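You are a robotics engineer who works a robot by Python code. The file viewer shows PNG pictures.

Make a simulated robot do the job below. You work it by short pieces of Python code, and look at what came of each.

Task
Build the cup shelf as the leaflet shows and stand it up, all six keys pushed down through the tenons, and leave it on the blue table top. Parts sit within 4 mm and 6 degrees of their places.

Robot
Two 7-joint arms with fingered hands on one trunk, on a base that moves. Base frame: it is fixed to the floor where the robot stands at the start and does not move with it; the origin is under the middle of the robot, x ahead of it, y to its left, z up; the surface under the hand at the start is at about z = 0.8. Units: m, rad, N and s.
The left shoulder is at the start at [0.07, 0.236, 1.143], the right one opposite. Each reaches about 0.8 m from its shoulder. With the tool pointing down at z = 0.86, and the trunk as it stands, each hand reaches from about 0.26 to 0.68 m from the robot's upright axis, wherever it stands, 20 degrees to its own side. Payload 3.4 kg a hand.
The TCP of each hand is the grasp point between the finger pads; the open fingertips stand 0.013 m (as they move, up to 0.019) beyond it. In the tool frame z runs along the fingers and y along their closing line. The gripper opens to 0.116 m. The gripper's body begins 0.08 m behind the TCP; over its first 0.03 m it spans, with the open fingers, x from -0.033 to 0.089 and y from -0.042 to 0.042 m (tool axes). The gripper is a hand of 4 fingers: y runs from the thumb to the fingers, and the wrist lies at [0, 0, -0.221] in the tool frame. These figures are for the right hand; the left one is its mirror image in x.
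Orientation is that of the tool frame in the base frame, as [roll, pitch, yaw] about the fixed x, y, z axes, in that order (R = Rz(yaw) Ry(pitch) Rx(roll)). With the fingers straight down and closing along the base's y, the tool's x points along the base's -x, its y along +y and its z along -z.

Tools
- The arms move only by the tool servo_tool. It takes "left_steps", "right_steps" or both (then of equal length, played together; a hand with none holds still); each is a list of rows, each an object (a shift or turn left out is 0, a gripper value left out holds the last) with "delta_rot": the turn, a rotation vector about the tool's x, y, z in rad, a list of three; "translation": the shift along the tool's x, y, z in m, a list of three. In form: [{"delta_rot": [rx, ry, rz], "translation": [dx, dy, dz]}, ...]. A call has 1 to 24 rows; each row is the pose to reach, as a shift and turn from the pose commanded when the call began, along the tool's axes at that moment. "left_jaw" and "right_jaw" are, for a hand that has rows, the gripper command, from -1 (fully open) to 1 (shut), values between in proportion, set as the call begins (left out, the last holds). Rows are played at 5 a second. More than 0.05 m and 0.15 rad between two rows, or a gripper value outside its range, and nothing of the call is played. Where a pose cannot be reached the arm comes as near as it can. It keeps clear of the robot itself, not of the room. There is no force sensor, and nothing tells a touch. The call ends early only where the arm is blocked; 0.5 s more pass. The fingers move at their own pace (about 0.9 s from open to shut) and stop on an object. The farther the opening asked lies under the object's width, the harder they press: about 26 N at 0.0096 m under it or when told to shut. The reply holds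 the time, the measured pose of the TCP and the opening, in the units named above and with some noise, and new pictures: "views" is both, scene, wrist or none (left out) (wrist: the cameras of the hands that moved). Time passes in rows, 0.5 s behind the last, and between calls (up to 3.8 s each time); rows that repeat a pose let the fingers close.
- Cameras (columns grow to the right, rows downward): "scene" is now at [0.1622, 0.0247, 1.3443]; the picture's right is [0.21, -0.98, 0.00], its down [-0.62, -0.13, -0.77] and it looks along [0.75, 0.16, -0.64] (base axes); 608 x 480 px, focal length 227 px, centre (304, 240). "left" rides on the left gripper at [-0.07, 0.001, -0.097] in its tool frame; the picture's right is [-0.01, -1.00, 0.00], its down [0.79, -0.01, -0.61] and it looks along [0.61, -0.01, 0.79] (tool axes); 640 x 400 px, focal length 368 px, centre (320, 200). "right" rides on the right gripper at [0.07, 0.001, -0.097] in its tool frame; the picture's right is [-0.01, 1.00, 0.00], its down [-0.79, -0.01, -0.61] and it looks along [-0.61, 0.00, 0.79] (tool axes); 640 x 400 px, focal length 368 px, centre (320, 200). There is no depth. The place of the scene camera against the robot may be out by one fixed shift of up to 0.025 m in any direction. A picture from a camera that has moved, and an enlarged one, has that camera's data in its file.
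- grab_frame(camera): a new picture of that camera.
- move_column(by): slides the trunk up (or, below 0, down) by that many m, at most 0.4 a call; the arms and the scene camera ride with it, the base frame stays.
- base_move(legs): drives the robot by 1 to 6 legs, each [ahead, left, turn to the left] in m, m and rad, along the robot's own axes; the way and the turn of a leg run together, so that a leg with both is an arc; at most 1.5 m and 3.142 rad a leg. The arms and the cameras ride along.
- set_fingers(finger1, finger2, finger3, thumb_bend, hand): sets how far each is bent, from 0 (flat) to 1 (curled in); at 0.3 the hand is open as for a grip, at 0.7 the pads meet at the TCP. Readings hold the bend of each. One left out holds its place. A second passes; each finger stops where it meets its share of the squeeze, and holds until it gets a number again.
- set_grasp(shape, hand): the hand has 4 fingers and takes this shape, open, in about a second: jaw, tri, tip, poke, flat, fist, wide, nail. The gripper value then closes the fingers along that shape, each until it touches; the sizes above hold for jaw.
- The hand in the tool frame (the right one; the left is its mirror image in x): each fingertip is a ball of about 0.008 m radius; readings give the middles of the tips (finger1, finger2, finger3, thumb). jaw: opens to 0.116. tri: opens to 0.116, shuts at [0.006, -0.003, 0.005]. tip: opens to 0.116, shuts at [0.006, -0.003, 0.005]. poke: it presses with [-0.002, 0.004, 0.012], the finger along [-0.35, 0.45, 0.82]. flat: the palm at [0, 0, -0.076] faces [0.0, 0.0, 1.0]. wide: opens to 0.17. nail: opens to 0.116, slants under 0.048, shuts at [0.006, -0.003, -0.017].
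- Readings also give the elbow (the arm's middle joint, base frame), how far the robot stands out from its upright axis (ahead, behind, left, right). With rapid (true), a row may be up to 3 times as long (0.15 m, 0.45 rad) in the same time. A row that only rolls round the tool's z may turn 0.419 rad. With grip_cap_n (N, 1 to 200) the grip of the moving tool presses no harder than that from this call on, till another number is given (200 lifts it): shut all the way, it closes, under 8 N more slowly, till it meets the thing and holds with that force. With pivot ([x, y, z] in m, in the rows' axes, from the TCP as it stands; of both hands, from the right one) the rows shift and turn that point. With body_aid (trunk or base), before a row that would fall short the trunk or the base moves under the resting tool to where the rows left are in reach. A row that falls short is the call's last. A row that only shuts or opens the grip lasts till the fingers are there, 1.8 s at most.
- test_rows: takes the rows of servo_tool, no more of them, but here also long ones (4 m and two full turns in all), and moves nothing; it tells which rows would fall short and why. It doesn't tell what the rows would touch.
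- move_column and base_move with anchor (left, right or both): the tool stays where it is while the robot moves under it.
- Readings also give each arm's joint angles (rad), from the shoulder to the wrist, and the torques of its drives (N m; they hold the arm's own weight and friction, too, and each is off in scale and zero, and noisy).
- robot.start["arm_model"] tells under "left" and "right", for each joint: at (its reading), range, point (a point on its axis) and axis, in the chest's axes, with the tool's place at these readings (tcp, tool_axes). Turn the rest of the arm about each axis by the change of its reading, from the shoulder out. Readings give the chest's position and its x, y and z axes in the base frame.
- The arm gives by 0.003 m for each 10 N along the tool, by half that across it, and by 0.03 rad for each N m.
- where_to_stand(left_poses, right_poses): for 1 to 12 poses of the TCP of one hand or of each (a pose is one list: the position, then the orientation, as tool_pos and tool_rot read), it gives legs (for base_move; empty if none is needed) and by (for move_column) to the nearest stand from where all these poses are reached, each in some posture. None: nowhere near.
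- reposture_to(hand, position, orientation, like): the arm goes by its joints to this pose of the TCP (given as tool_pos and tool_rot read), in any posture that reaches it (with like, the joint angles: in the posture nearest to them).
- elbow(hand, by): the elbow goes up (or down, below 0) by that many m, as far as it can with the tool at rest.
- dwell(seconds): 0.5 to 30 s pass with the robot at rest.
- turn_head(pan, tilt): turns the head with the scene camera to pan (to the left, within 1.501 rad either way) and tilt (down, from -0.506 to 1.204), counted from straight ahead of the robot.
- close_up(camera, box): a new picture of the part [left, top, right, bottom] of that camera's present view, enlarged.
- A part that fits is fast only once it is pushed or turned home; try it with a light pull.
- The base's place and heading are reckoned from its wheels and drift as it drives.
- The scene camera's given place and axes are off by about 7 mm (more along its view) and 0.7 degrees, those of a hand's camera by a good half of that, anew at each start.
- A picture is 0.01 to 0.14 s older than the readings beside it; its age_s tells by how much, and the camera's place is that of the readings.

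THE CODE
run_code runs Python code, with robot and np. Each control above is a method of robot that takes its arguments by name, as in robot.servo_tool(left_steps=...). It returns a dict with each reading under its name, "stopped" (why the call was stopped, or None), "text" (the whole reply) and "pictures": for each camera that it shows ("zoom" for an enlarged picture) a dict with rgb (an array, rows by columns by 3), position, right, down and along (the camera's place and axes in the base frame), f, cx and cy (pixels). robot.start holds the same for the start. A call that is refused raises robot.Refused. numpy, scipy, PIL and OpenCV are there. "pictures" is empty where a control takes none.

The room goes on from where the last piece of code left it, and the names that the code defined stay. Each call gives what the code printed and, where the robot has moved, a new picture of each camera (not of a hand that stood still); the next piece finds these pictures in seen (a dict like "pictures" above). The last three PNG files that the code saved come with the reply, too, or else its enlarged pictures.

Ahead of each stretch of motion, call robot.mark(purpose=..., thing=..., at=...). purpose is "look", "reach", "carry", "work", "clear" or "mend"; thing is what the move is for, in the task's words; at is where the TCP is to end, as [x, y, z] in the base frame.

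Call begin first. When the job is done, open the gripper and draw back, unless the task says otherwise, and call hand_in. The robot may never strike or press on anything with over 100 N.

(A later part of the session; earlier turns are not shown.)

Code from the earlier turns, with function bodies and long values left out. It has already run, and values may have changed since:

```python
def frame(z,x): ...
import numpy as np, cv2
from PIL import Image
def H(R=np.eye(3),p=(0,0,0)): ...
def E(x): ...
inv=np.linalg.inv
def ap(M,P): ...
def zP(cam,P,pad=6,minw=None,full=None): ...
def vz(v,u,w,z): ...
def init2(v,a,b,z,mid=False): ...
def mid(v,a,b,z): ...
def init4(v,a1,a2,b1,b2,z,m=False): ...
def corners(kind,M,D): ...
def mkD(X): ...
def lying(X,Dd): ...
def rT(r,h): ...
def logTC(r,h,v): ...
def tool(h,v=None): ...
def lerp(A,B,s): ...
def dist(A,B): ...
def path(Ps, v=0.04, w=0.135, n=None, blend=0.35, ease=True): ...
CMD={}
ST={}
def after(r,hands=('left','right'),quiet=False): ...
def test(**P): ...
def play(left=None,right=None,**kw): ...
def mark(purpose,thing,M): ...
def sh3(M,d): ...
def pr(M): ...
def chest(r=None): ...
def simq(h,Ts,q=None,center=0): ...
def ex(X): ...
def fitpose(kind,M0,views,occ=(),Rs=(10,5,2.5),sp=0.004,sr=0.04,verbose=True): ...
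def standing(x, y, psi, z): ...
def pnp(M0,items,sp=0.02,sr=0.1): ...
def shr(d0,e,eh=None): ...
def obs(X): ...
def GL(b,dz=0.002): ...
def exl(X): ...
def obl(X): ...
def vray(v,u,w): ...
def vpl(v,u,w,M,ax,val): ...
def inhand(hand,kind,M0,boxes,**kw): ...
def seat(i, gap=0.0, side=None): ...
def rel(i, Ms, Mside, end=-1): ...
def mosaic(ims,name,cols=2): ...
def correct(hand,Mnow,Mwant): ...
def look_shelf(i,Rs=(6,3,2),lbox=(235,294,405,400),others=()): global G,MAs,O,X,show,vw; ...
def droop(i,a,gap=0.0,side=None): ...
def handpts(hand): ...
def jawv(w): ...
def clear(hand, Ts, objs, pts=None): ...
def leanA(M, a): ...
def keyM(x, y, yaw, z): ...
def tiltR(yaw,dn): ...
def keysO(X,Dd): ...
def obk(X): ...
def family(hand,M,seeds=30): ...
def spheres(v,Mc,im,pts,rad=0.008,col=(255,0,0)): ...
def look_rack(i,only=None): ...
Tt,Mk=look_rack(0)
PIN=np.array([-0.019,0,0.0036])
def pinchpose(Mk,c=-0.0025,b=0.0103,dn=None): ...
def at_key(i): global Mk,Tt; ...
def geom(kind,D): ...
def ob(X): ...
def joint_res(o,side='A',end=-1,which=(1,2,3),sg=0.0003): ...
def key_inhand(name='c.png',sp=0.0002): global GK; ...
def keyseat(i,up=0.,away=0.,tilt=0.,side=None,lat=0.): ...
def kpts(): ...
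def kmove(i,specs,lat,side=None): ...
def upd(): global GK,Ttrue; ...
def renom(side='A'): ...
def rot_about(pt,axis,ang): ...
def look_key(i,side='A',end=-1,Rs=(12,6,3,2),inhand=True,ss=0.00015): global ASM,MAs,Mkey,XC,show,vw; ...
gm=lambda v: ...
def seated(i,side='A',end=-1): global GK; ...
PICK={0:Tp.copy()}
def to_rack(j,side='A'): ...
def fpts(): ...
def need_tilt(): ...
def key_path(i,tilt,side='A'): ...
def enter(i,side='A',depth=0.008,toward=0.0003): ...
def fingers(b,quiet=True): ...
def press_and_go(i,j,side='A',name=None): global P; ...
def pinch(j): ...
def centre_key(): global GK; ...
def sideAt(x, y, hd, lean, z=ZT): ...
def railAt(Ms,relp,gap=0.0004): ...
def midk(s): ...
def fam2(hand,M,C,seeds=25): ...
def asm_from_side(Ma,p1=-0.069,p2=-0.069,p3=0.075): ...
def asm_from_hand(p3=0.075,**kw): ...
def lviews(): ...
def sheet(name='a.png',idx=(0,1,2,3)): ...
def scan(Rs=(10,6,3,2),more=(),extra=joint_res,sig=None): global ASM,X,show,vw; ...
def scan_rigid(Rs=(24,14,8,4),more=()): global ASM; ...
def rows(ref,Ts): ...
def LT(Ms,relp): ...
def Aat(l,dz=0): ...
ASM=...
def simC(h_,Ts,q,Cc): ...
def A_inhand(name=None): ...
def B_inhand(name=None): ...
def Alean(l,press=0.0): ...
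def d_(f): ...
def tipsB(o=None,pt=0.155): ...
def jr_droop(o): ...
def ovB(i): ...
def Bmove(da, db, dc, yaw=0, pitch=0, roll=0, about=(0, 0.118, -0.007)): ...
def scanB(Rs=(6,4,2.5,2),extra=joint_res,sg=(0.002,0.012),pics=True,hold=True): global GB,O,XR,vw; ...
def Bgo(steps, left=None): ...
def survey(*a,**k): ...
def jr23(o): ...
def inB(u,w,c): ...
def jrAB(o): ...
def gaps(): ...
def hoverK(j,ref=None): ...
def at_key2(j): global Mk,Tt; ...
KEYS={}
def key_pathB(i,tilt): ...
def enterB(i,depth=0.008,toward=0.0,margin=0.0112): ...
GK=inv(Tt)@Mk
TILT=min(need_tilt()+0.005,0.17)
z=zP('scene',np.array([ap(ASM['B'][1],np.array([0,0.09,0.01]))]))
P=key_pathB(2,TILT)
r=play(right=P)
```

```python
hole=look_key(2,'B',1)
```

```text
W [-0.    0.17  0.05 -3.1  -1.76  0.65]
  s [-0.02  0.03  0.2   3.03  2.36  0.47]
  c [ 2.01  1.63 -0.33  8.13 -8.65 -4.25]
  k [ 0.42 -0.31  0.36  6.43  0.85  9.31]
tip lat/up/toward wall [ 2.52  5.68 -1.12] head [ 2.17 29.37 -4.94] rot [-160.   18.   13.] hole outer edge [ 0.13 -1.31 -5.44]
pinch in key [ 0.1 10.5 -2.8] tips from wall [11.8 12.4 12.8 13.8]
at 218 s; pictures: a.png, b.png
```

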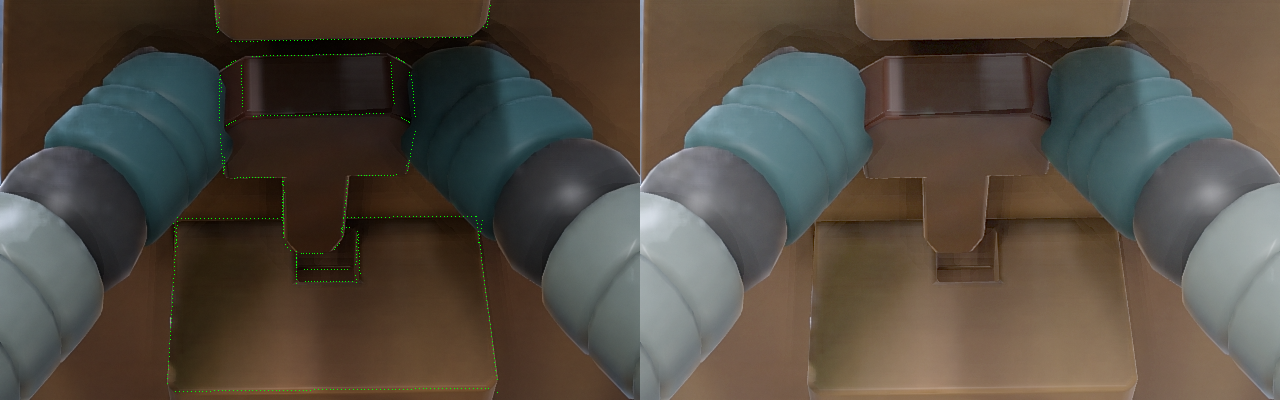

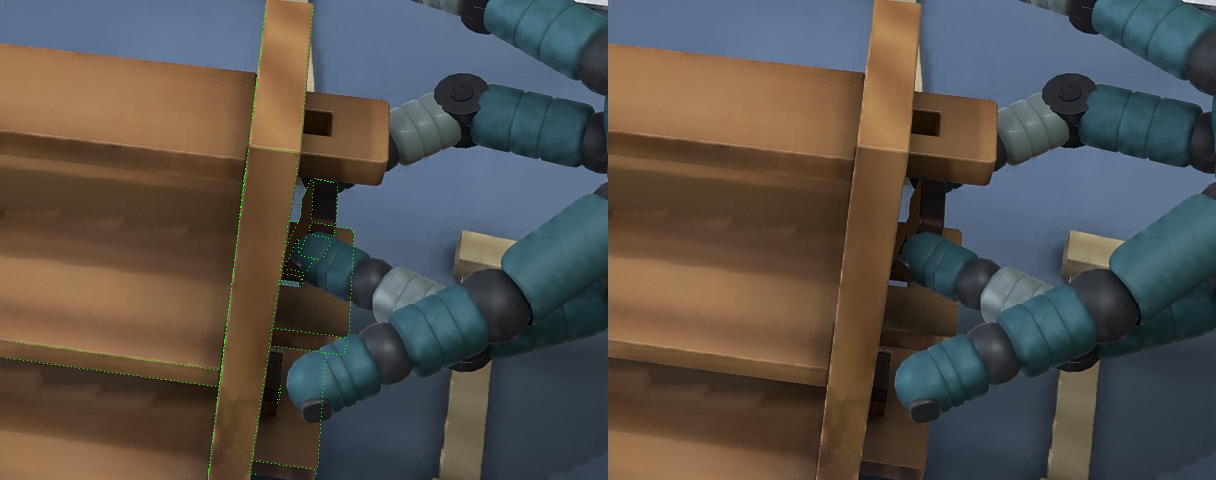

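```python
r=enterB(2,margin=0.0116)
```

```text
tilt 0.16 tips from wall [11.7 11.5] ups [ 3.7  1.1 -1.5 -4.1 -6.7 -9.3]
right pos [0.6221 0.1943 0.9676] err mm [0.19 1.35 0.37] mrad [-3.  -8.5  6. ] open 0.1446 q [0.297, 0.688, -0.468, 2.026, -1.283, 1.009, -2.615]
t 220.0 chest [0.1429, 0.2556, 1.1434]
at 220 s; pictures: scene, right
```

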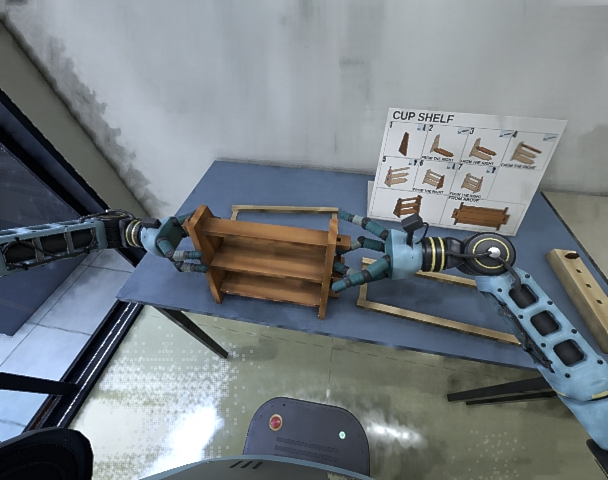

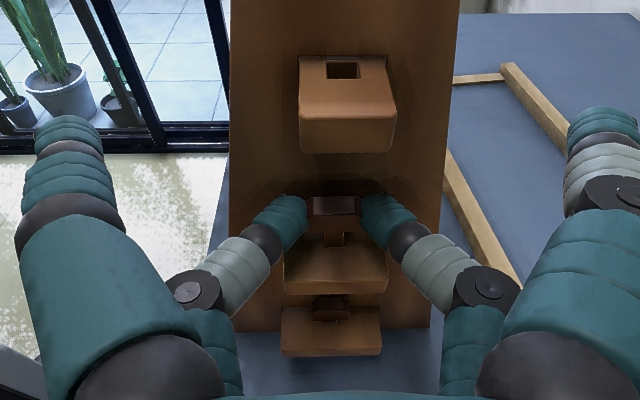

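```python
hole=look_key(2,'B',1)
```

```text
W [ 0.03 -0.03 -0.09  0.12  1.18  0.08]
  s [-0.11  0.03 -0.32 -0.78  0.96 -1.63]
  c [  1.44   0.93   0.23   6.89 -11.9   -9.07]
  k [ -0.07   0.3    0.26 -36.26  -1.02  -3.93]
tip lat/up/toward wall [ 0.63 -9.25  0.1 ] head [ 0.86 14.29 -4.6 ] rot [-197.    4.  -10.] hole outer edge [ 0.04 -1.64 -5.47]
pinch in key [ 0.2 10.3 -2.7] tips from wall [12.8 12.5 12.5 12.6]
at 220 s; pictures: a.png, b.png
```

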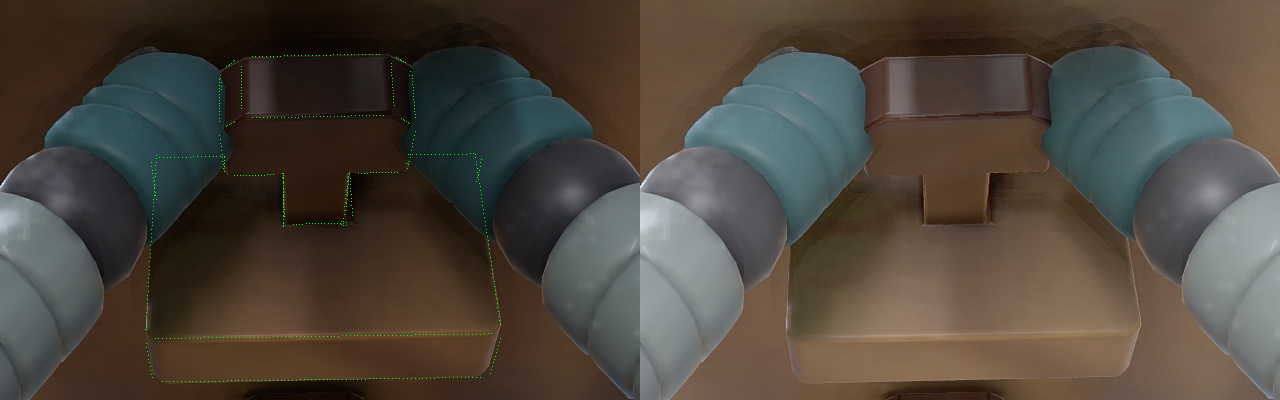

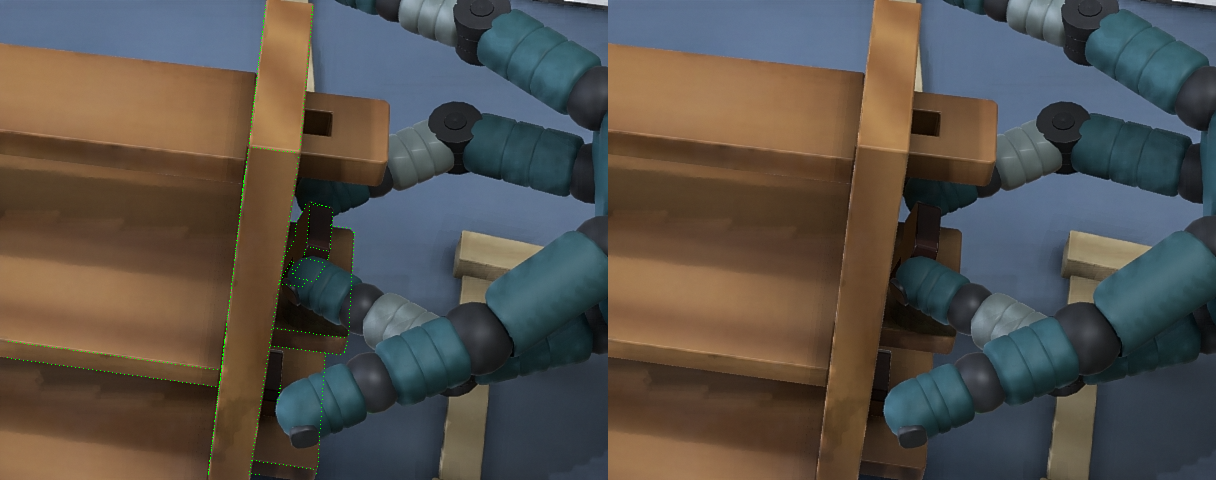

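```python
mark('work','key 5 down through the middle tenon',CMD['right'])
r=fingers(0.585)
```

```text
[[-0.019, 0.0256, 0.0048], [-0.0184, -0.0253, 0.0055]]
at 221 s; pictures: scene
```

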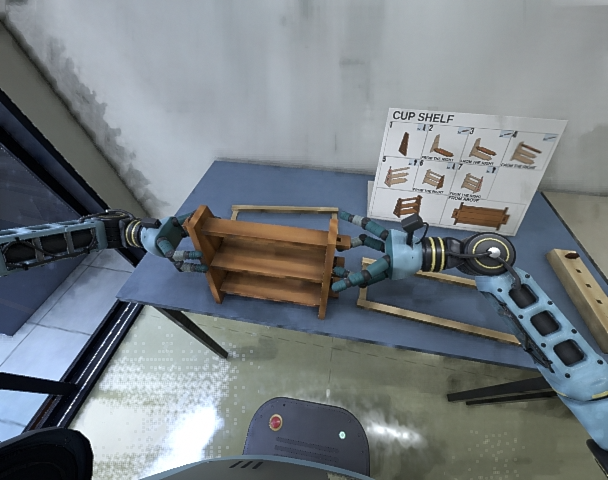

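```python
seated(2,'B',1)
```

```text
W [ 0.09 -0.34 -0.03  0.   -0.82 -0.88]
  s [ 0.05 -0.    0.1   0.54 -2.74  1.57]
  c [  1.43   0.99   0.87   6.43 -11.03  -6.02]
  k [-0.12 -1.06 -1.13 -2.06 16.77 16.92]
tip lat/up/toward wall [  0.39 -25.3   -0.84] head [-0.03 -1.3  -0.88] rot [-2. 15. 17.] hole outer edge [ 0.07 -1.53 -5.47]
pinch in key [ 1.9 24.9 -8.1] tips from wall [12.8 13.8 12.6 12.2]
key in shelf [-0.11 -0.09  0.24]
at 221 s; pictures: a.png, b.png
```

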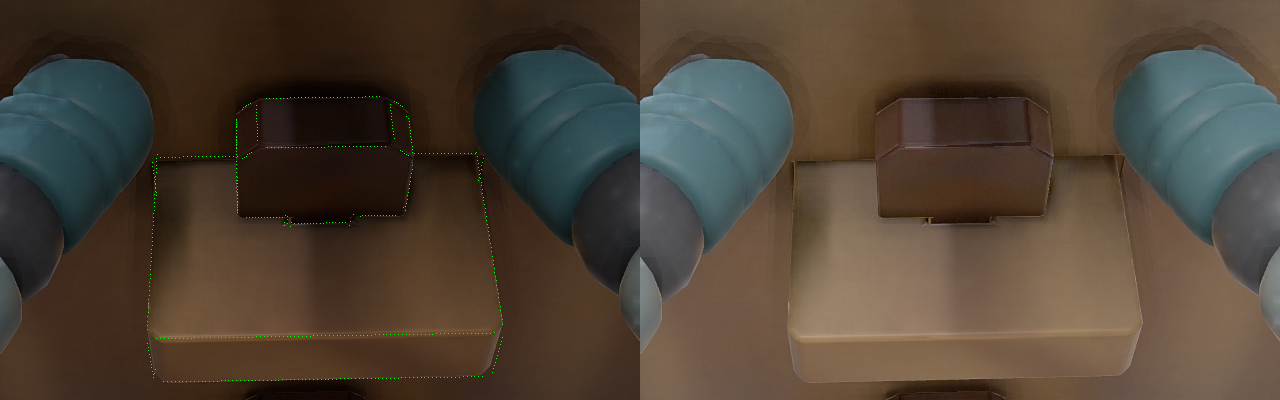

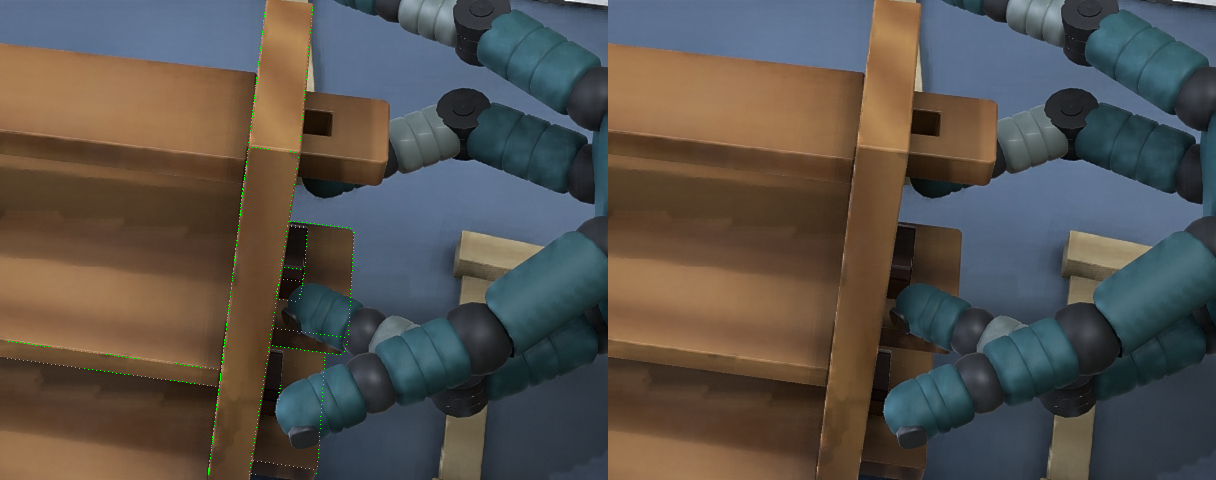

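```python
MB=ASM['B'][1]
press_and_go(2,5,'B')
```

```text
[[-0.0193, 0.0102, 0.0048], [-0.0195, -0.0106, 0.0047]]
right pos [0.6217 0.1937 0.9641] err mm [-0.25  1.01  1.82] mrad [ 0.3 -9.7  6.9] open 0.1446 q [0.293, 0.684, -0.469, 2.018, -1.279, 1.011, -2.628]
t 222.4 chest [0.1426, 0.2554, 1.1435]
20
[[  6  20  42  70 102 134 166 199 233 266 299 331 362 394 428 465 501 521 531 536]
 [473 460 436 402 361 320 281 244 209 177 149 125 103  81  66  47  40  30  19  14]
 [501 488 465 433 394 357 322 290 260 232 198 167 136 105  84  52  34  21  14  16]]
every row is in reach
right fingertips at the last pose, as now bent (base frame): [[0.912, -0.208, 0.899], [0.884, -0.143, 0.86], [0.878, -0.125, 0.86], [0.864, -0.056, 0.897]]
right pos [ 0.8029 -0.3942  0.878 ] err mm [5.57 0.32 2.02] mrad [-4.4 -6.6  7.8] open 0.1446 q [0.01, 1.025, 0.105, 1.206, -1.29, 0.436, -2.496]
t 226.8 chest [0.1436, 0.2557, 1.1427]
[[-0.0194, 0.0261, 0.0043], [-0.0188, -0.0262, 0.0056]]
at 228 s; pictures: scene, right
```

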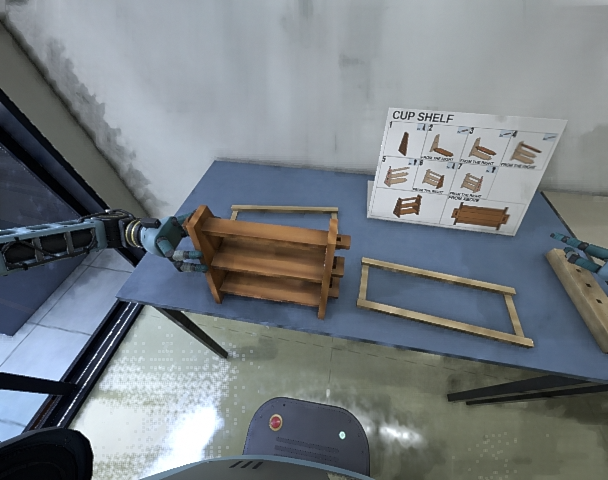

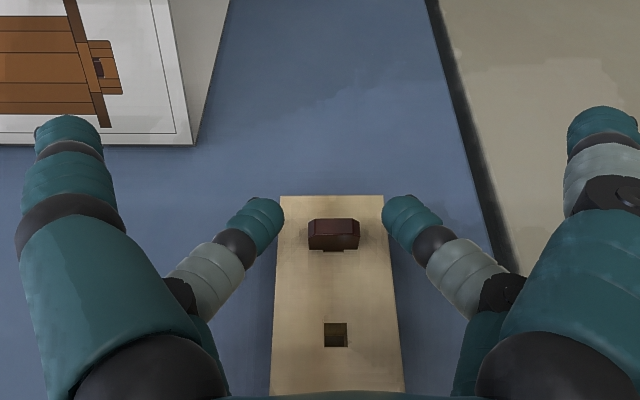

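```python
at_key2(5); print(ST['r']['right_fingertips'])
```

```text
cam [-1.77  1.96 -0.79 12.95  6.97 -7.08] [0.25 0.29 0.15 1.49 1.39 1.35] key [ 0.6622 -0.3471 10.7138]
pinch in key frame mm [ 0.89 30.09 -4.23] tips [-25.2  30.5  -5.3  27.1  29.5  -3.3] rot mrad [-17.   19.6 -16.3]
[[0.0184, 0.0799, -0.002], [-0.0194, 0.0261, 0.0043], [-0.0188, -0.0262, 0.0056], [0.0185, -0.08, -0.0026]]
at 228 s; pictures: b.png
```

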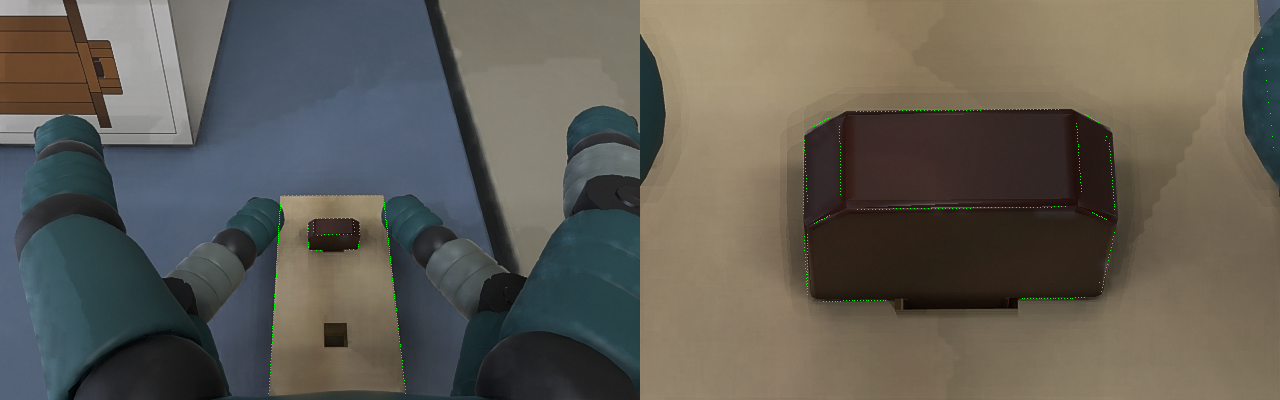

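```python
d=ap(Mk,np.array([0,0.0103,-0.0028]))-ap(Tt,PIN); print(np.round(d*1e3,2))
Tp=sh3(CMD['right'],d); PICK[5]=Tp.copy()
r=play(right=[lerp(CMD['right'],Tp,s) for s in (0.35,0.7,0.92,1)])
r=fingers(0.72)
```

```text
[  1.44  -0.87 -19.79]
right pos [ 0.8021 -0.3934  0.86  ] err mm [3.25 1.98 3.75] mrad [-3.9 -6.9  7.5] open 0.1446 q [0.049, 0.967, 0.101, 1.15, -1.278, 0.452, -2.581]
t 228.8 chest [0.1436, 0.2557, 1.1427]
[[-0.0183, 0.0164, 0.0062], [-0.0193, -0.0164, 0.0061]]
at 230 s; pictures: scene, right
```

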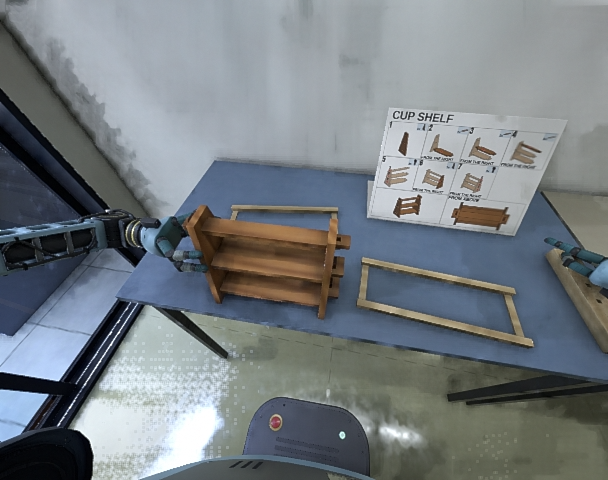

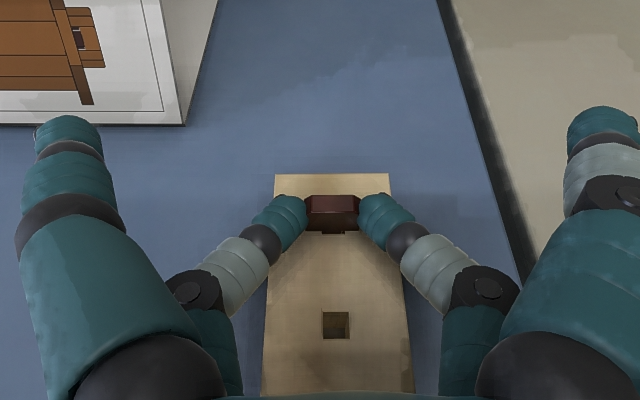

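```python
at_key2(5)
GK=inv(Tt)@Mk; centre_key(); TILT=min(need_tilt()+0.005,0.17); print('TILT',TILT)
scanB(extra=jrAB,hold=False,pics=False); gaps()
offR=np.array([-0.001,-0.0015,0.0005])
P=key_pathB(3,TILT); print(len(P))
print(np.round([ (T_@GK)[:3,3] for T_ in P],4)[[0,1,2,3,4,5,-4,-3,-2,-1]])
print(clear('right',P,[ASM['B'],ASM['S3']],fpts()))
print('max X of hand', max(ap(T_,fpts())[:,0].max() for T_ in P))
rr=test(right=P[:24])
z=zP('scene',np.array([ap(ASM['B'][1],np.array([0,0.12,0.01]))])); Image.fromarray(np.clip((z['rgb']/255.)**0.7*255,0,255).astype(np.uint8)).save('a.png')
```

```text
cam [-0.43  0.83 -0.   11.47  9.96 -0.93] [0.41 0.29 0.25 1.58 2.58 1.84] key [-0.7414  0.0079 -0.3717]
pinch in key frame mm [ 1.32 11.77 -4.4 ] tips [-15.1  12.3  -3.1  17.7  10.8  -3.4] rot mrad [-11.8  18.3 -16.8]
TILT 0.09905753807715276
scene only
[[-0.62 -0.17 40.25  1.02  1.51 -1.29]
 [-0.18 -0.68 40.28  2.54 -0.02 -1.33]
 [ 0.64 -1.21 40.23  3.86 -0.43  4.09]]
A base [0.6204 0.4585 0.7988] up [-0.0031 -0.0028  1.    ] n [-0.0114  0.9999  0.0028]
B base [0.6237 0.2143 0.7992] up [-0.0035 -0.0018  1.    ] n [ 0.0114 -0.9999 -0.0018]
tips in B: across, up, depth(mm) | yaw, pitch, roll (mrad)
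[[-0.62 -0.17 40.25  1.02  1.51 -1.29]
 [-0.18 -0.68 40.28  2.54 -0.02 -1.33]
 [ 0.64 -1.21 40.23  3.86 -0.43  4.09]]
XR [ 0.08  0.11 -0.23  3.24 -2.1  -4.18]
shelf 1 shoulder gap at A 0.51 at B -0.25 mm
shelf 2 shoulder gap at A 0.46 at B -0.28 mm
shelf 3 shoulder gap at A 0.34 at B -0.23 mm
21
[[ 0.7992 -0.3953  0.8322]
 [ 0.7992 -0.3953  0.8446]
 [ 0.7992 -0.3953  0.8569]
 [ 0.7953 -0.3855  0.8694]
 [ 0.7827 -0.3537  0.8822]
 [ 0.7673 -0.3147  0.8952]
 [ 0.6227  0.1544  1.0384]
 [ 0.6224  0.1718  1.0372]
 [ 0.6222  0.1888  1.0359]
 [ 0.6221  0.1957  1.0354]]
[[536 536 536 525 489 447 407 369 333 298 264 230 196 164 134 107  78  54  37  20  14]
 [538 535 533 520 481 435 391 349 310 273 238 204 172 144 121  92  60  43  34  32  31]]
max X of hand 0.8138118070704837
every row is in reach
right fingertips at the last pose, as now bent (base frame): [[0.609, 0.398, 1.087], [0.55, 0.376, 1.047], [0.519, 0.366, 1.046], [0.457, 0.348, 1.083]]
at 230 s; pictures: scene, b.png, a.png
```

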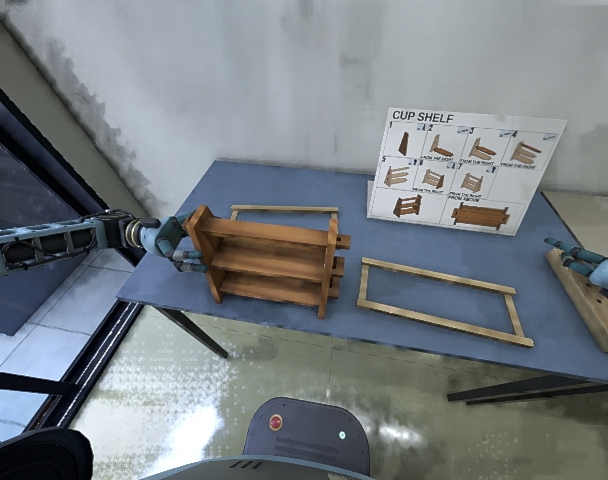

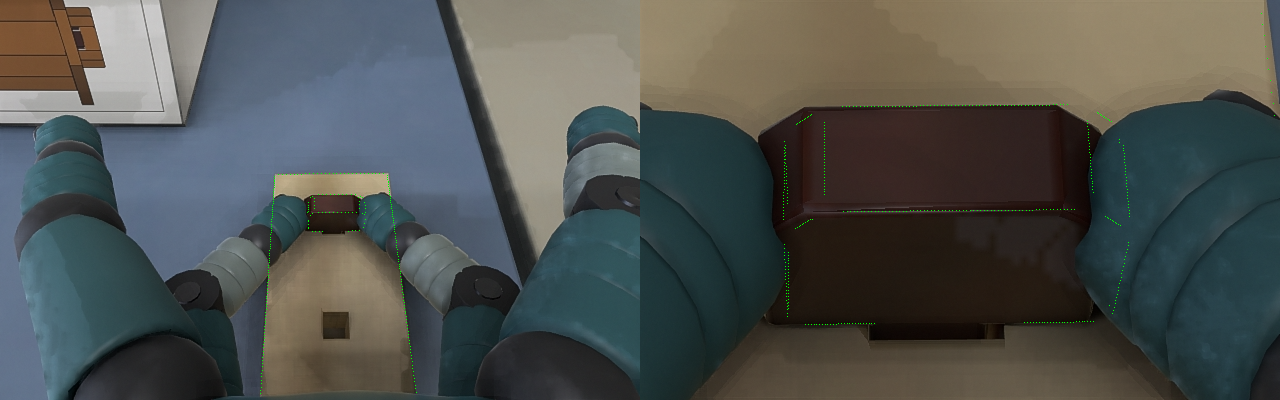

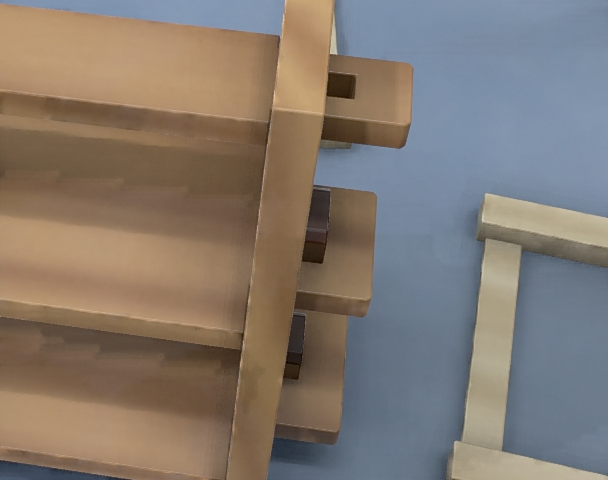

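```python
TILT=0.13
P=key_pathB(3,TILT)
mark('carry','key 6 to the top tenon',P[-1])
r=play(right=P)
print(r['right_fingertips'])
```

```text
right pos [0.6213 0.1915 1.0667] err mm [-0.42  1.56  1.05] mrad [-4.2 -6.4  9.6] open 0.1446 q [0.611, 0.826, -0.548, 2.107, -1.15, 0.97, -2.386]
t 234.5 chest [0.1424, 0.2568, 1.1452]
[[0.0184, 0.0799, -0.002], [-0.0183, 0.0164, 0.0062], [-0.0193, -0.0164, 0.0061], [0.0185, -0.08, -0.0026]]
at 235 s; pictures: scene, right
```

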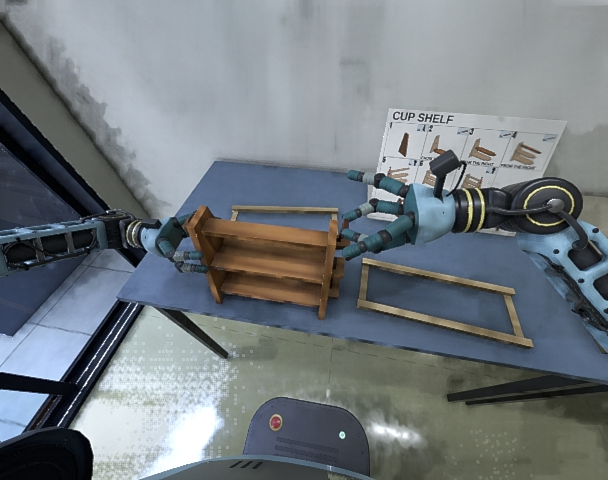

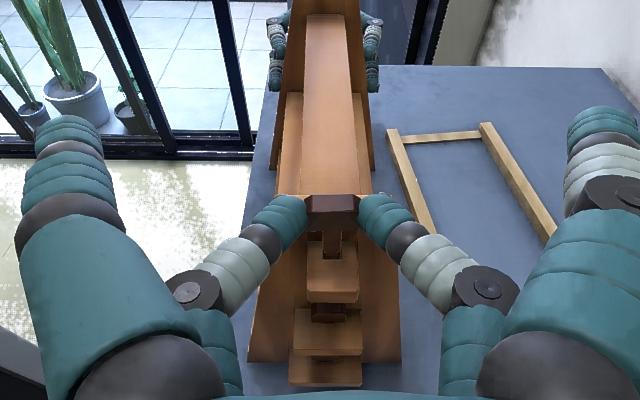

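```python
XC=np.zeros(6)
hole=look_key(3,'B',1)
hole=look_key(3,'B',1)
hole=look_key(3,'B',1)
```

```text
W [-0.22  0.34 -0.07 -2.25 -1.07  0.05]
  s [ 0.79 -0.4   0.5  -1.89 -2.47 -2.65]
  c [-0.52 -0.48  1.25 -0.03  1.47  0.42]
  k [ 0.1   0.94 -0.45 -4.31  1.92 -8.89]
tip lat/up/toward wall [ 1.04  6.38 -3.01] head [ 1.39 30.17 -6.18] rot [-132.   11.  -16.] hole outer edge [ 0.25 -1.53 -5.06]
pinch in key [-0.2 10.8 -3.9] tips from wall [13.6 14.4 14.8 14.5]
  W [ 0.04 -0.16  0.01 -0.12  0.13 -0.45]
  s [ 0.04 -0.03  0.18 -1.1  -2.67 -0.11]
  c [-0.35 -0.47  1.44 -0.3   1.19  0.52]
  k [ 0.01  0.14 -0.07 -0.94 -0.88 -0.66]
tip lat/up/toward wall [ 1.05  6.49 -3.  ] head [ 1.43 30.27 -6.19] rot [-133.   10.  -16.] hole outer edge [ 0.27 -1.35 -5.04]
pinch in key [-0.2 10.7 -3.8] tips from wall [13.5 14.3 14.7 14.4]
  W [ 0.04 -0.01 -0.02  0.06  0.1   0.08]
  s [ 0.01 -0.01  0.13 -2.49 -1.74  0.1 ]
  c [-0.32 -0.49  1.49 -0.38  1.17  0.36]
  k [ 0.03  0.07 -0.04  0.25 -1.63 -1.23]
tip lat/up/toward wall [ 1.05  6.54 -3.03] head [ 1.46 30.33 -6.21] rot [-133.    9.  -17.] hole outer edge [ 0.27 -1.24 -5.05]
pinch in key [-0.2 10.6 -3.8] tips from wall [13.5 14.3 14.7 14.4]
at 235 s; pictures: a.png, b.png
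```

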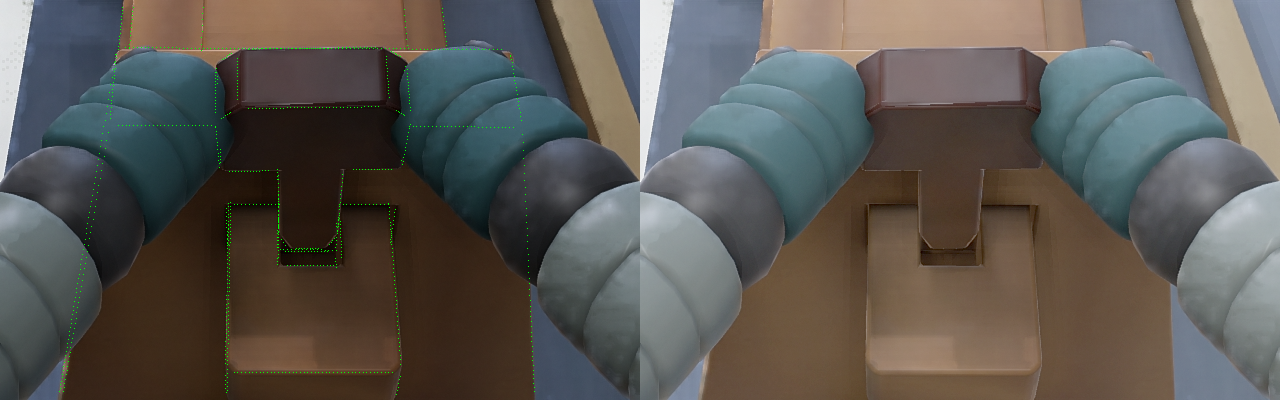

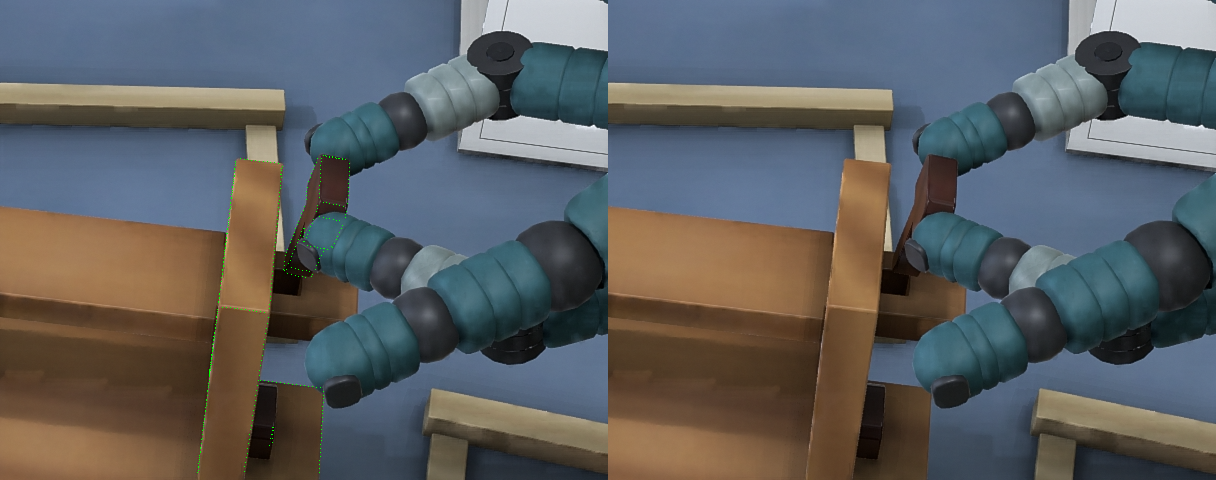

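```python
r=enterB(3,margin=0.0116,toward=-0.0002)
```

```text
tilt 0.138 tips from wall [11.5 11.7] ups [ 3.8  1.2 -1.4 -4.  -6.6 -9.2]
right pos [0.6231 0.192  1.0494] err mm [-0.23 -0.73 -0.41] mrad [-3.4 -6.4  8.6] open 0.1446 q [0.574, 0.819, -0.56, 2.098, -1.159, 0.951, -2.41]
t 236.1 chest [0.1424, 0.2567, 1.1451]
at 236 s; pictures: scene, right
```

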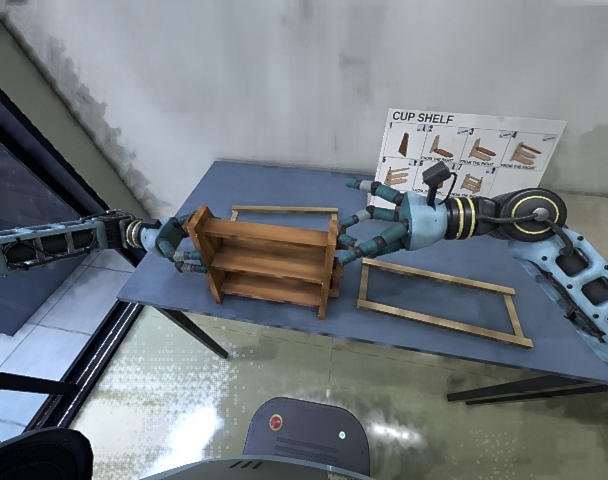

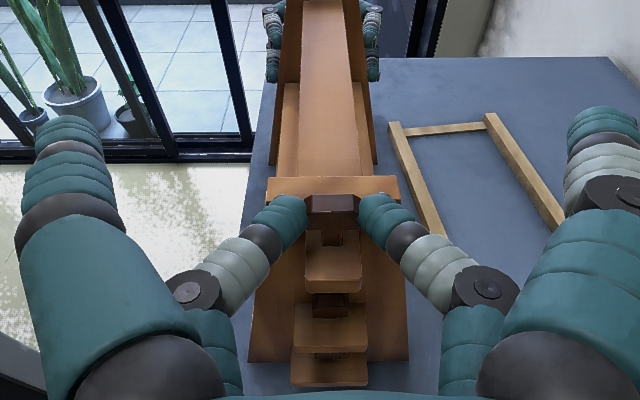

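```python
hole=look_key(3,'B',1)
```

```text
W [ 0.18  0.07 -0.02  0.16  0.17  1.06]
  s [-0.06  0.19  0.04  3.56 -3.37  1.49]
  c [-1.01 -2.73  1.23 -0.2   2.05 -0.1 ]
  k [  0.02   0.26   0.29 -34.77  -4.2    0.39]
tip lat/up/toward wall [ 0.65 -8.71  0.49] head [ 0.65 14.93 -3.65] rot [-174.   -6.    1.] hole outer edge [ 0.17 -1.17 -5.21]
pinch in key [-0.3 10.5 -3.7] tips from wall [12.2 12.2 12.3 11.7]
at 236 s; pictures: a.png, b.png
```

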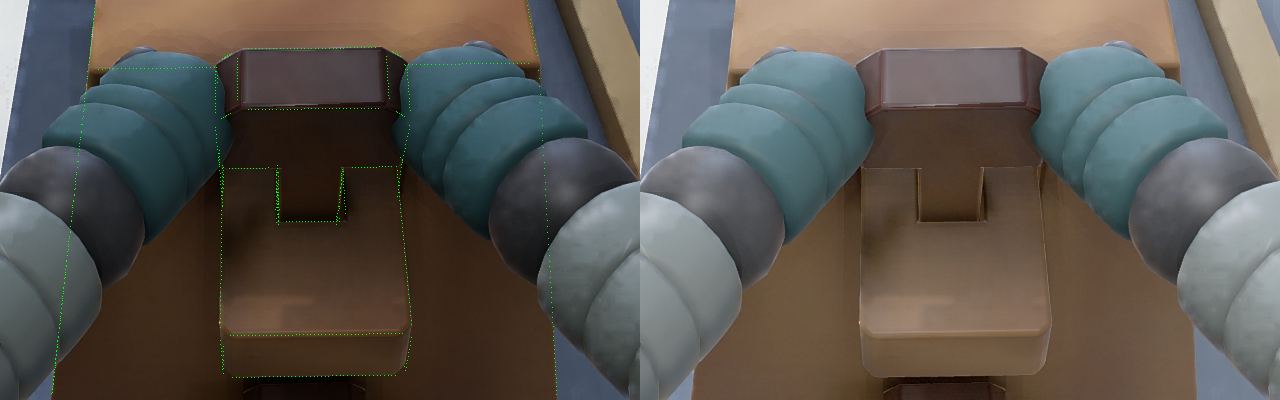

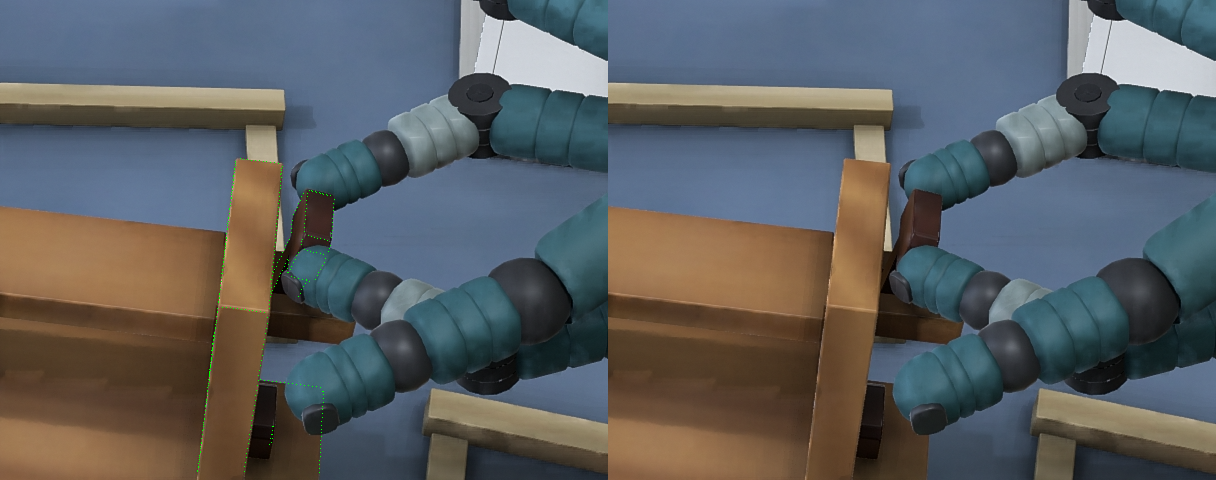

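```python
mark('work','key 6 down through the top tenon',CMD['right'])
r=fingers(0.585)
```

```text
[[-0.0193, 0.0259, 0.005], [-0.0192, -0.0259, 0.0044]]
at 237 s; pictures: scene
```

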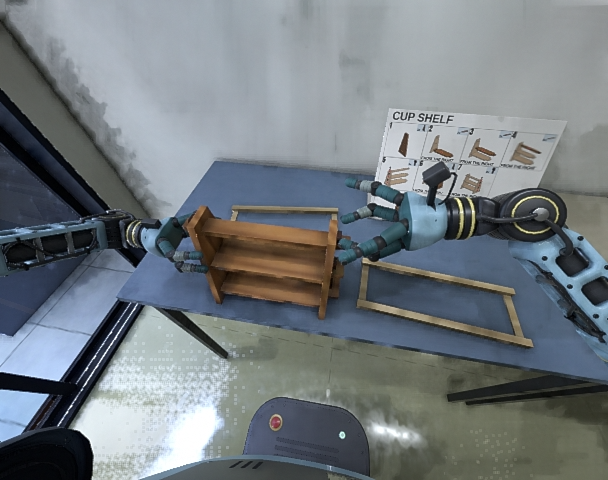

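```python
seated(3,'B',1)
```

```text
W [ 0.02 -0.01  0.01 -0.16  0.15  0.  ]
  s [ 0.13  0.03  0.08  2.58 -2.02 -0.81]
  c [-1.   -2.72  1.17 -0.27  1.81  0.01]
  k [ 0.34 -0.83 -0.77  5.55 -2.16 -2.49]
tip lat/up/toward wall [  0.34 -24.79  -0.98] head [ 0.39 -0.79 -0.85] rot [ 5. -2. -2.] hole outer edge [ 0.3  -1.07 -5.23]
pinch in key [-0.1 25.2 -8.6] tips from wall [12.3 13.8 14.  11.8]
key in shelf [0.08 0.12 0.28]
at 237 s; pictures: a.png, b.png
```

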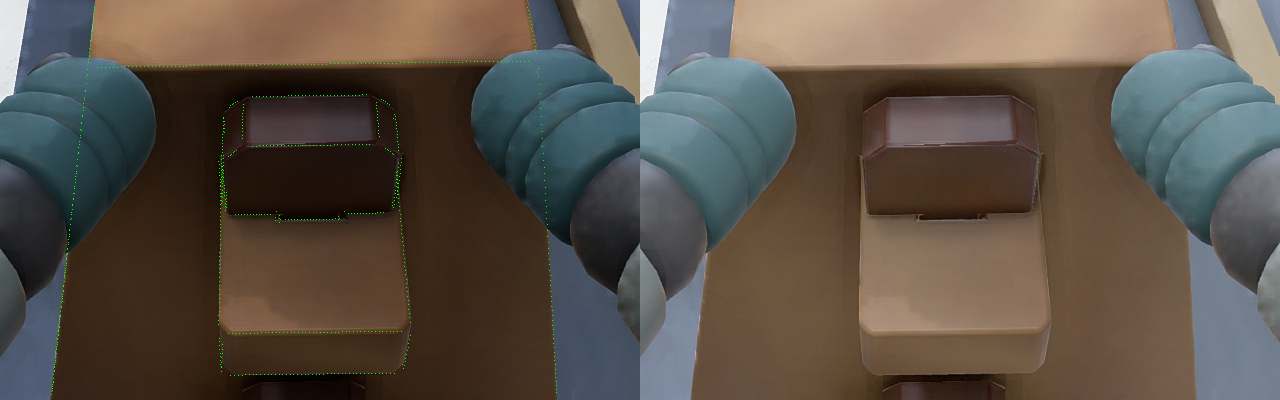

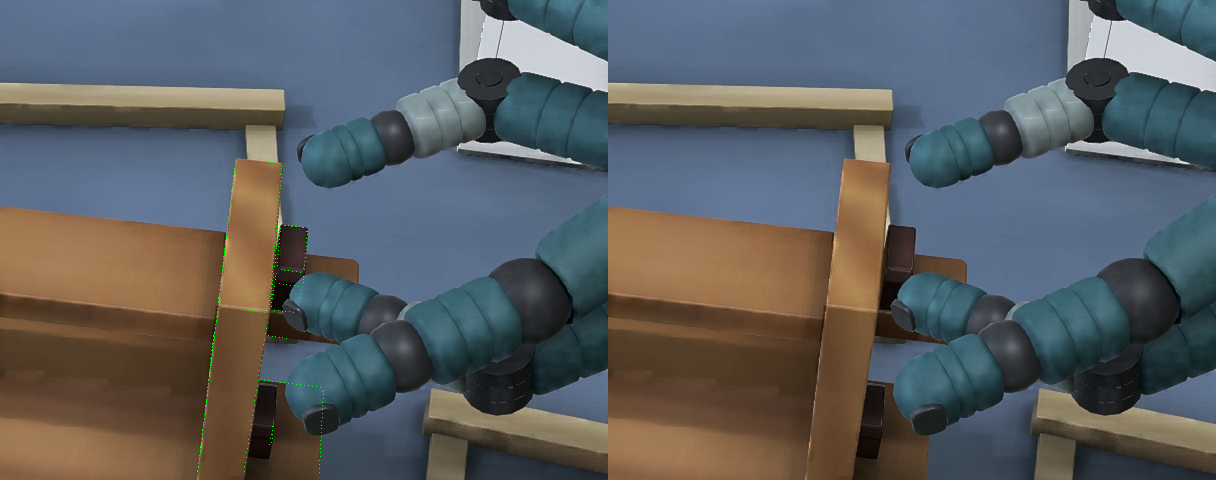

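```python
KEYS['B3']=Mkey.copy()
Sd=ASM['B'][1]; b_,n_=Sd[:3,1],Sd[:3,2]
pb=ap(inv(Mkey)@Ttrue,PIN)[1]; base=CMD['right'].copy(); print(pb)
r=fingers(0.69)
d=pb-0.020
r=play(right=[sh3(base,-b_*d*0.6-n_*0.0003),sh3(base,-b_*d-n_*0.0003)])
R1=[sh3(base,b_*0.002+n_*0.003),sh3(base,b_*0.004+n_*0.016),sh3(base,b_*0.006+n_*0.035)]
Rend=sh3(base,n_*0.125+np.array([-0.02,0,0.012]))
Lnow=CMD['left'].copy()
L1=Lnow@E([0,0,-0.055,0,0,0])
Lend=H(frame(np.array([0,-np.cos(0.85),-np.sin(0.85)]),np.array([0,-np.sin(0.85),np.cos(0.85)])),(0.605,0.585,0.965))
PL=path([Lnow,L1,Lend],v=(0.025,0.04),w=0.13)
PR=path([R1[-1],Rend],n=len(PL))
print(len(PL)); print(np.round(simq('left',PL),2)[::2])
print(clear('left',PL,[ASM['A'],ASM['S2'],ASM['S3']]))
print([round(ap(T_,handpts('left'))[:,2].min(),3) for T_ in PL])
rr=test(left=PL,right=PR)
```

```text
0.02521419718004837
[[-0.0196, 0.0104, 0.0049], [-0.0189, -0.0101, 0.0052]]
right pos [0.6228 0.1941 1.0463] err mm [-0.56  1.1   1.7 ] mrad [-0.2 -6.8  9. ] open 0.1446 q [0.565, 0.815, -0.562, 2.091, -1.161, 0.948, -2.424]
t 238.8 chest [0.1419, 0.2566, 1.1453]
11
[[ 1.43  1.27 -2.07  1.41  0.14  1.49 -0.64  0.    0.5 ]
 [ 1.43  1.27 -2.07  1.28  0.12  1.61 -0.62  0.    0.4 ]
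 [ 1.58  1.38 -2.07  1.35 -0.12  1.53 -0.48  0.    0.48]
 [ 1.73  1.47 -2.04  1.45 -0.4   1.48 -0.3   0.    0.52]
 [ 1.83  1.53 -1.98  1.54 -0.67  1.49 -0.12  0.    0.52]
 [ 1.89  1.56 -1.94  1.61 -0.85  1.52 -0.01  0.    0.49]]
[[ 5 18 36 45 51 57 64 70 78 85 88]
 [36 36 39 44 51 60 70 74 78 83 85]
 [63 63 65 65 65 66 68 70 74 78 80]]
[np.float64(0.851), np.float64(0.851), np.float64(0.855), np.float64(0.866), np.float64(0.88), np.float64(0.896), np.float64(0.912), np.float64(0.926), np.float64(0.93), np.float64(0.934), np.float64(0.936)]
every row is in reach
left fingertips at the last pose, as now bent (base frame): [[0.348, 0.734, 0.951], [0.364, 0.709, 0.976], [0.449, 0.736, 0.976], [0.447, 0.766, 0.951]]
right fingertips at the last pose, as now bent (base frame): [[0.632, 0.274, 1.082], [0.567, 0.25, 1.043], [0.547, 0.244, 1.043], [0.479, 0.225, 1.08]]
at 239 s; pictures: scene, right
```

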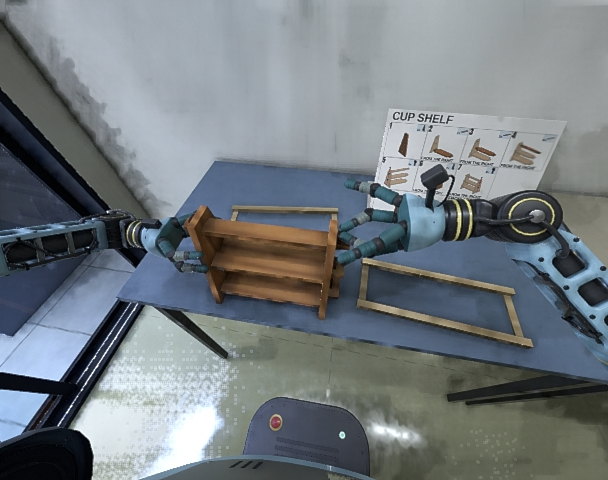

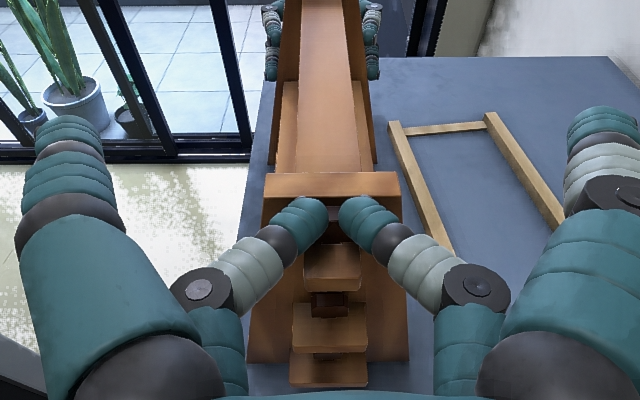

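```python
mark('clear','cup shelf',Rend)
r=play(left=[Lnow]*3,right=R1,left_jaw=-1)
print(r['left_fingertips'])
```

```text
left pos [0.62   0.4639 0.9445] err mm [-0.1   1.22  2.3 ] mrad [5.9 5.2 3.9] open 0.1151 q [1.445, 1.295, -2.065, 1.482, 0.129, 1.431, -0.627]
right pos [0.6228 0.1608 1.0545] err mm [-0.95  3.02 -1.33] mrad [-5.  -6.1  8.8] open 0.1446 q [0.513, 0.892, -0.459, 2.094, -1.058, 1.007, -2.477]
t 240.5 chest [0.1428, 0.2571, 1.1451]
[[-0.0192, 0.0662, 0.0051], [0.019, 0.0655, 0.004], [0.0184, -0.0663, 0.0048], [-0.0192, -0.0659, 0.0037]]
at 241 s; pictures: scene, right, left
```

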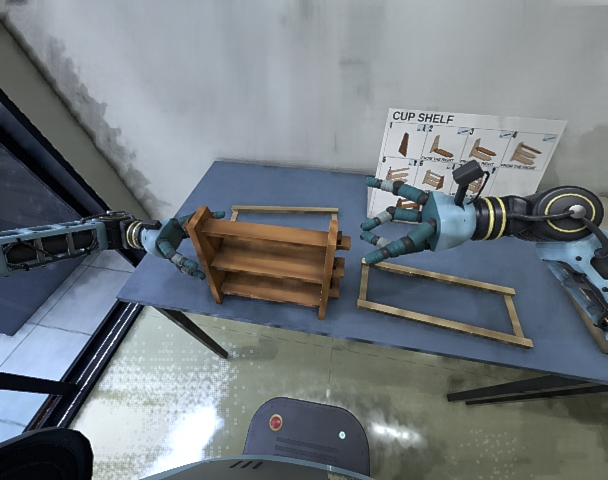

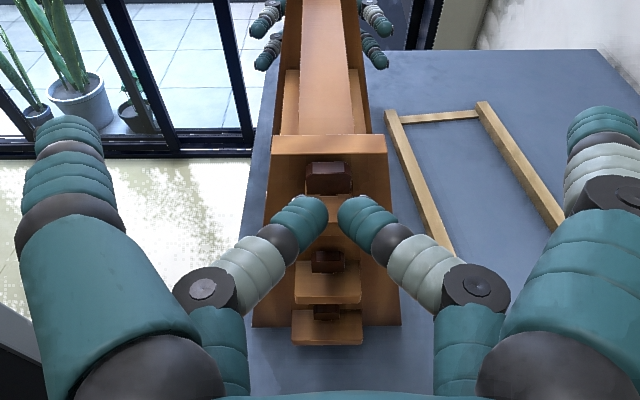

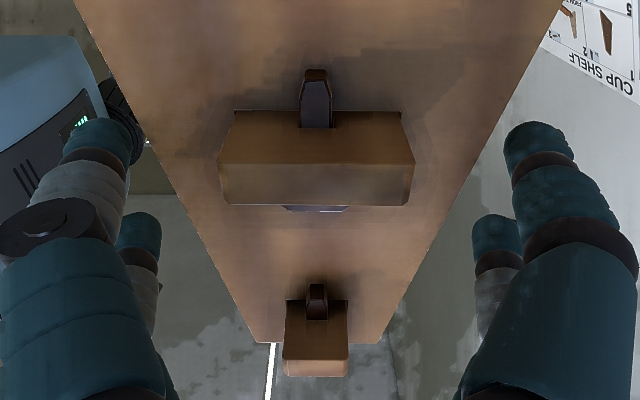

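```python
scanB(extra=jrAB,hold=False,pics=False); gaps()
```

```text
scene only
[[-0.51 -0.45 40.23  1.72 -1.07 -1.29]
 [-0.26 -0.67 40.26  2.37 -1.09 -2.8 ]
 [ 0.42 -1.11 40.27  4.93 -2.5   0.01]]
A base [0.6202 0.4585 0.7989] up [-0.0034  0.0006  1.    ] n [-0.0106  0.9999 -0.0007]
B base [0.6237 0.2142 0.7993] up [-0.0034  0.0001  1.    ] n [ 0.0111 -0.9999  0.0001]
tips in B: across, up, depth(mm) | yaw, pitch, roll (mrad)
[[-0.51 -0.45 40.23  1.72 -1.07 -1.29]
 [-0.26 -0.67 40.26  2.37 -1.09 -2.8 ]
 [ 0.42 -1.11 40.27  4.93 -2.5   0.01]]
XR [ 0.08  0.11 -0.23  3.24 -2.1  -4.18]
shelf 1 shoulder gap at A 0.53 at B -0.23 mm
shelf 2 shoulder gap at A 0.60 at B -0.26 mm
shelf 3 shoulder gap at A 0.66 at B -0.27 mm
at 241 s; pictures: 1145_zoom.png, 1146_zoom.png, 1147_zoom.png
```

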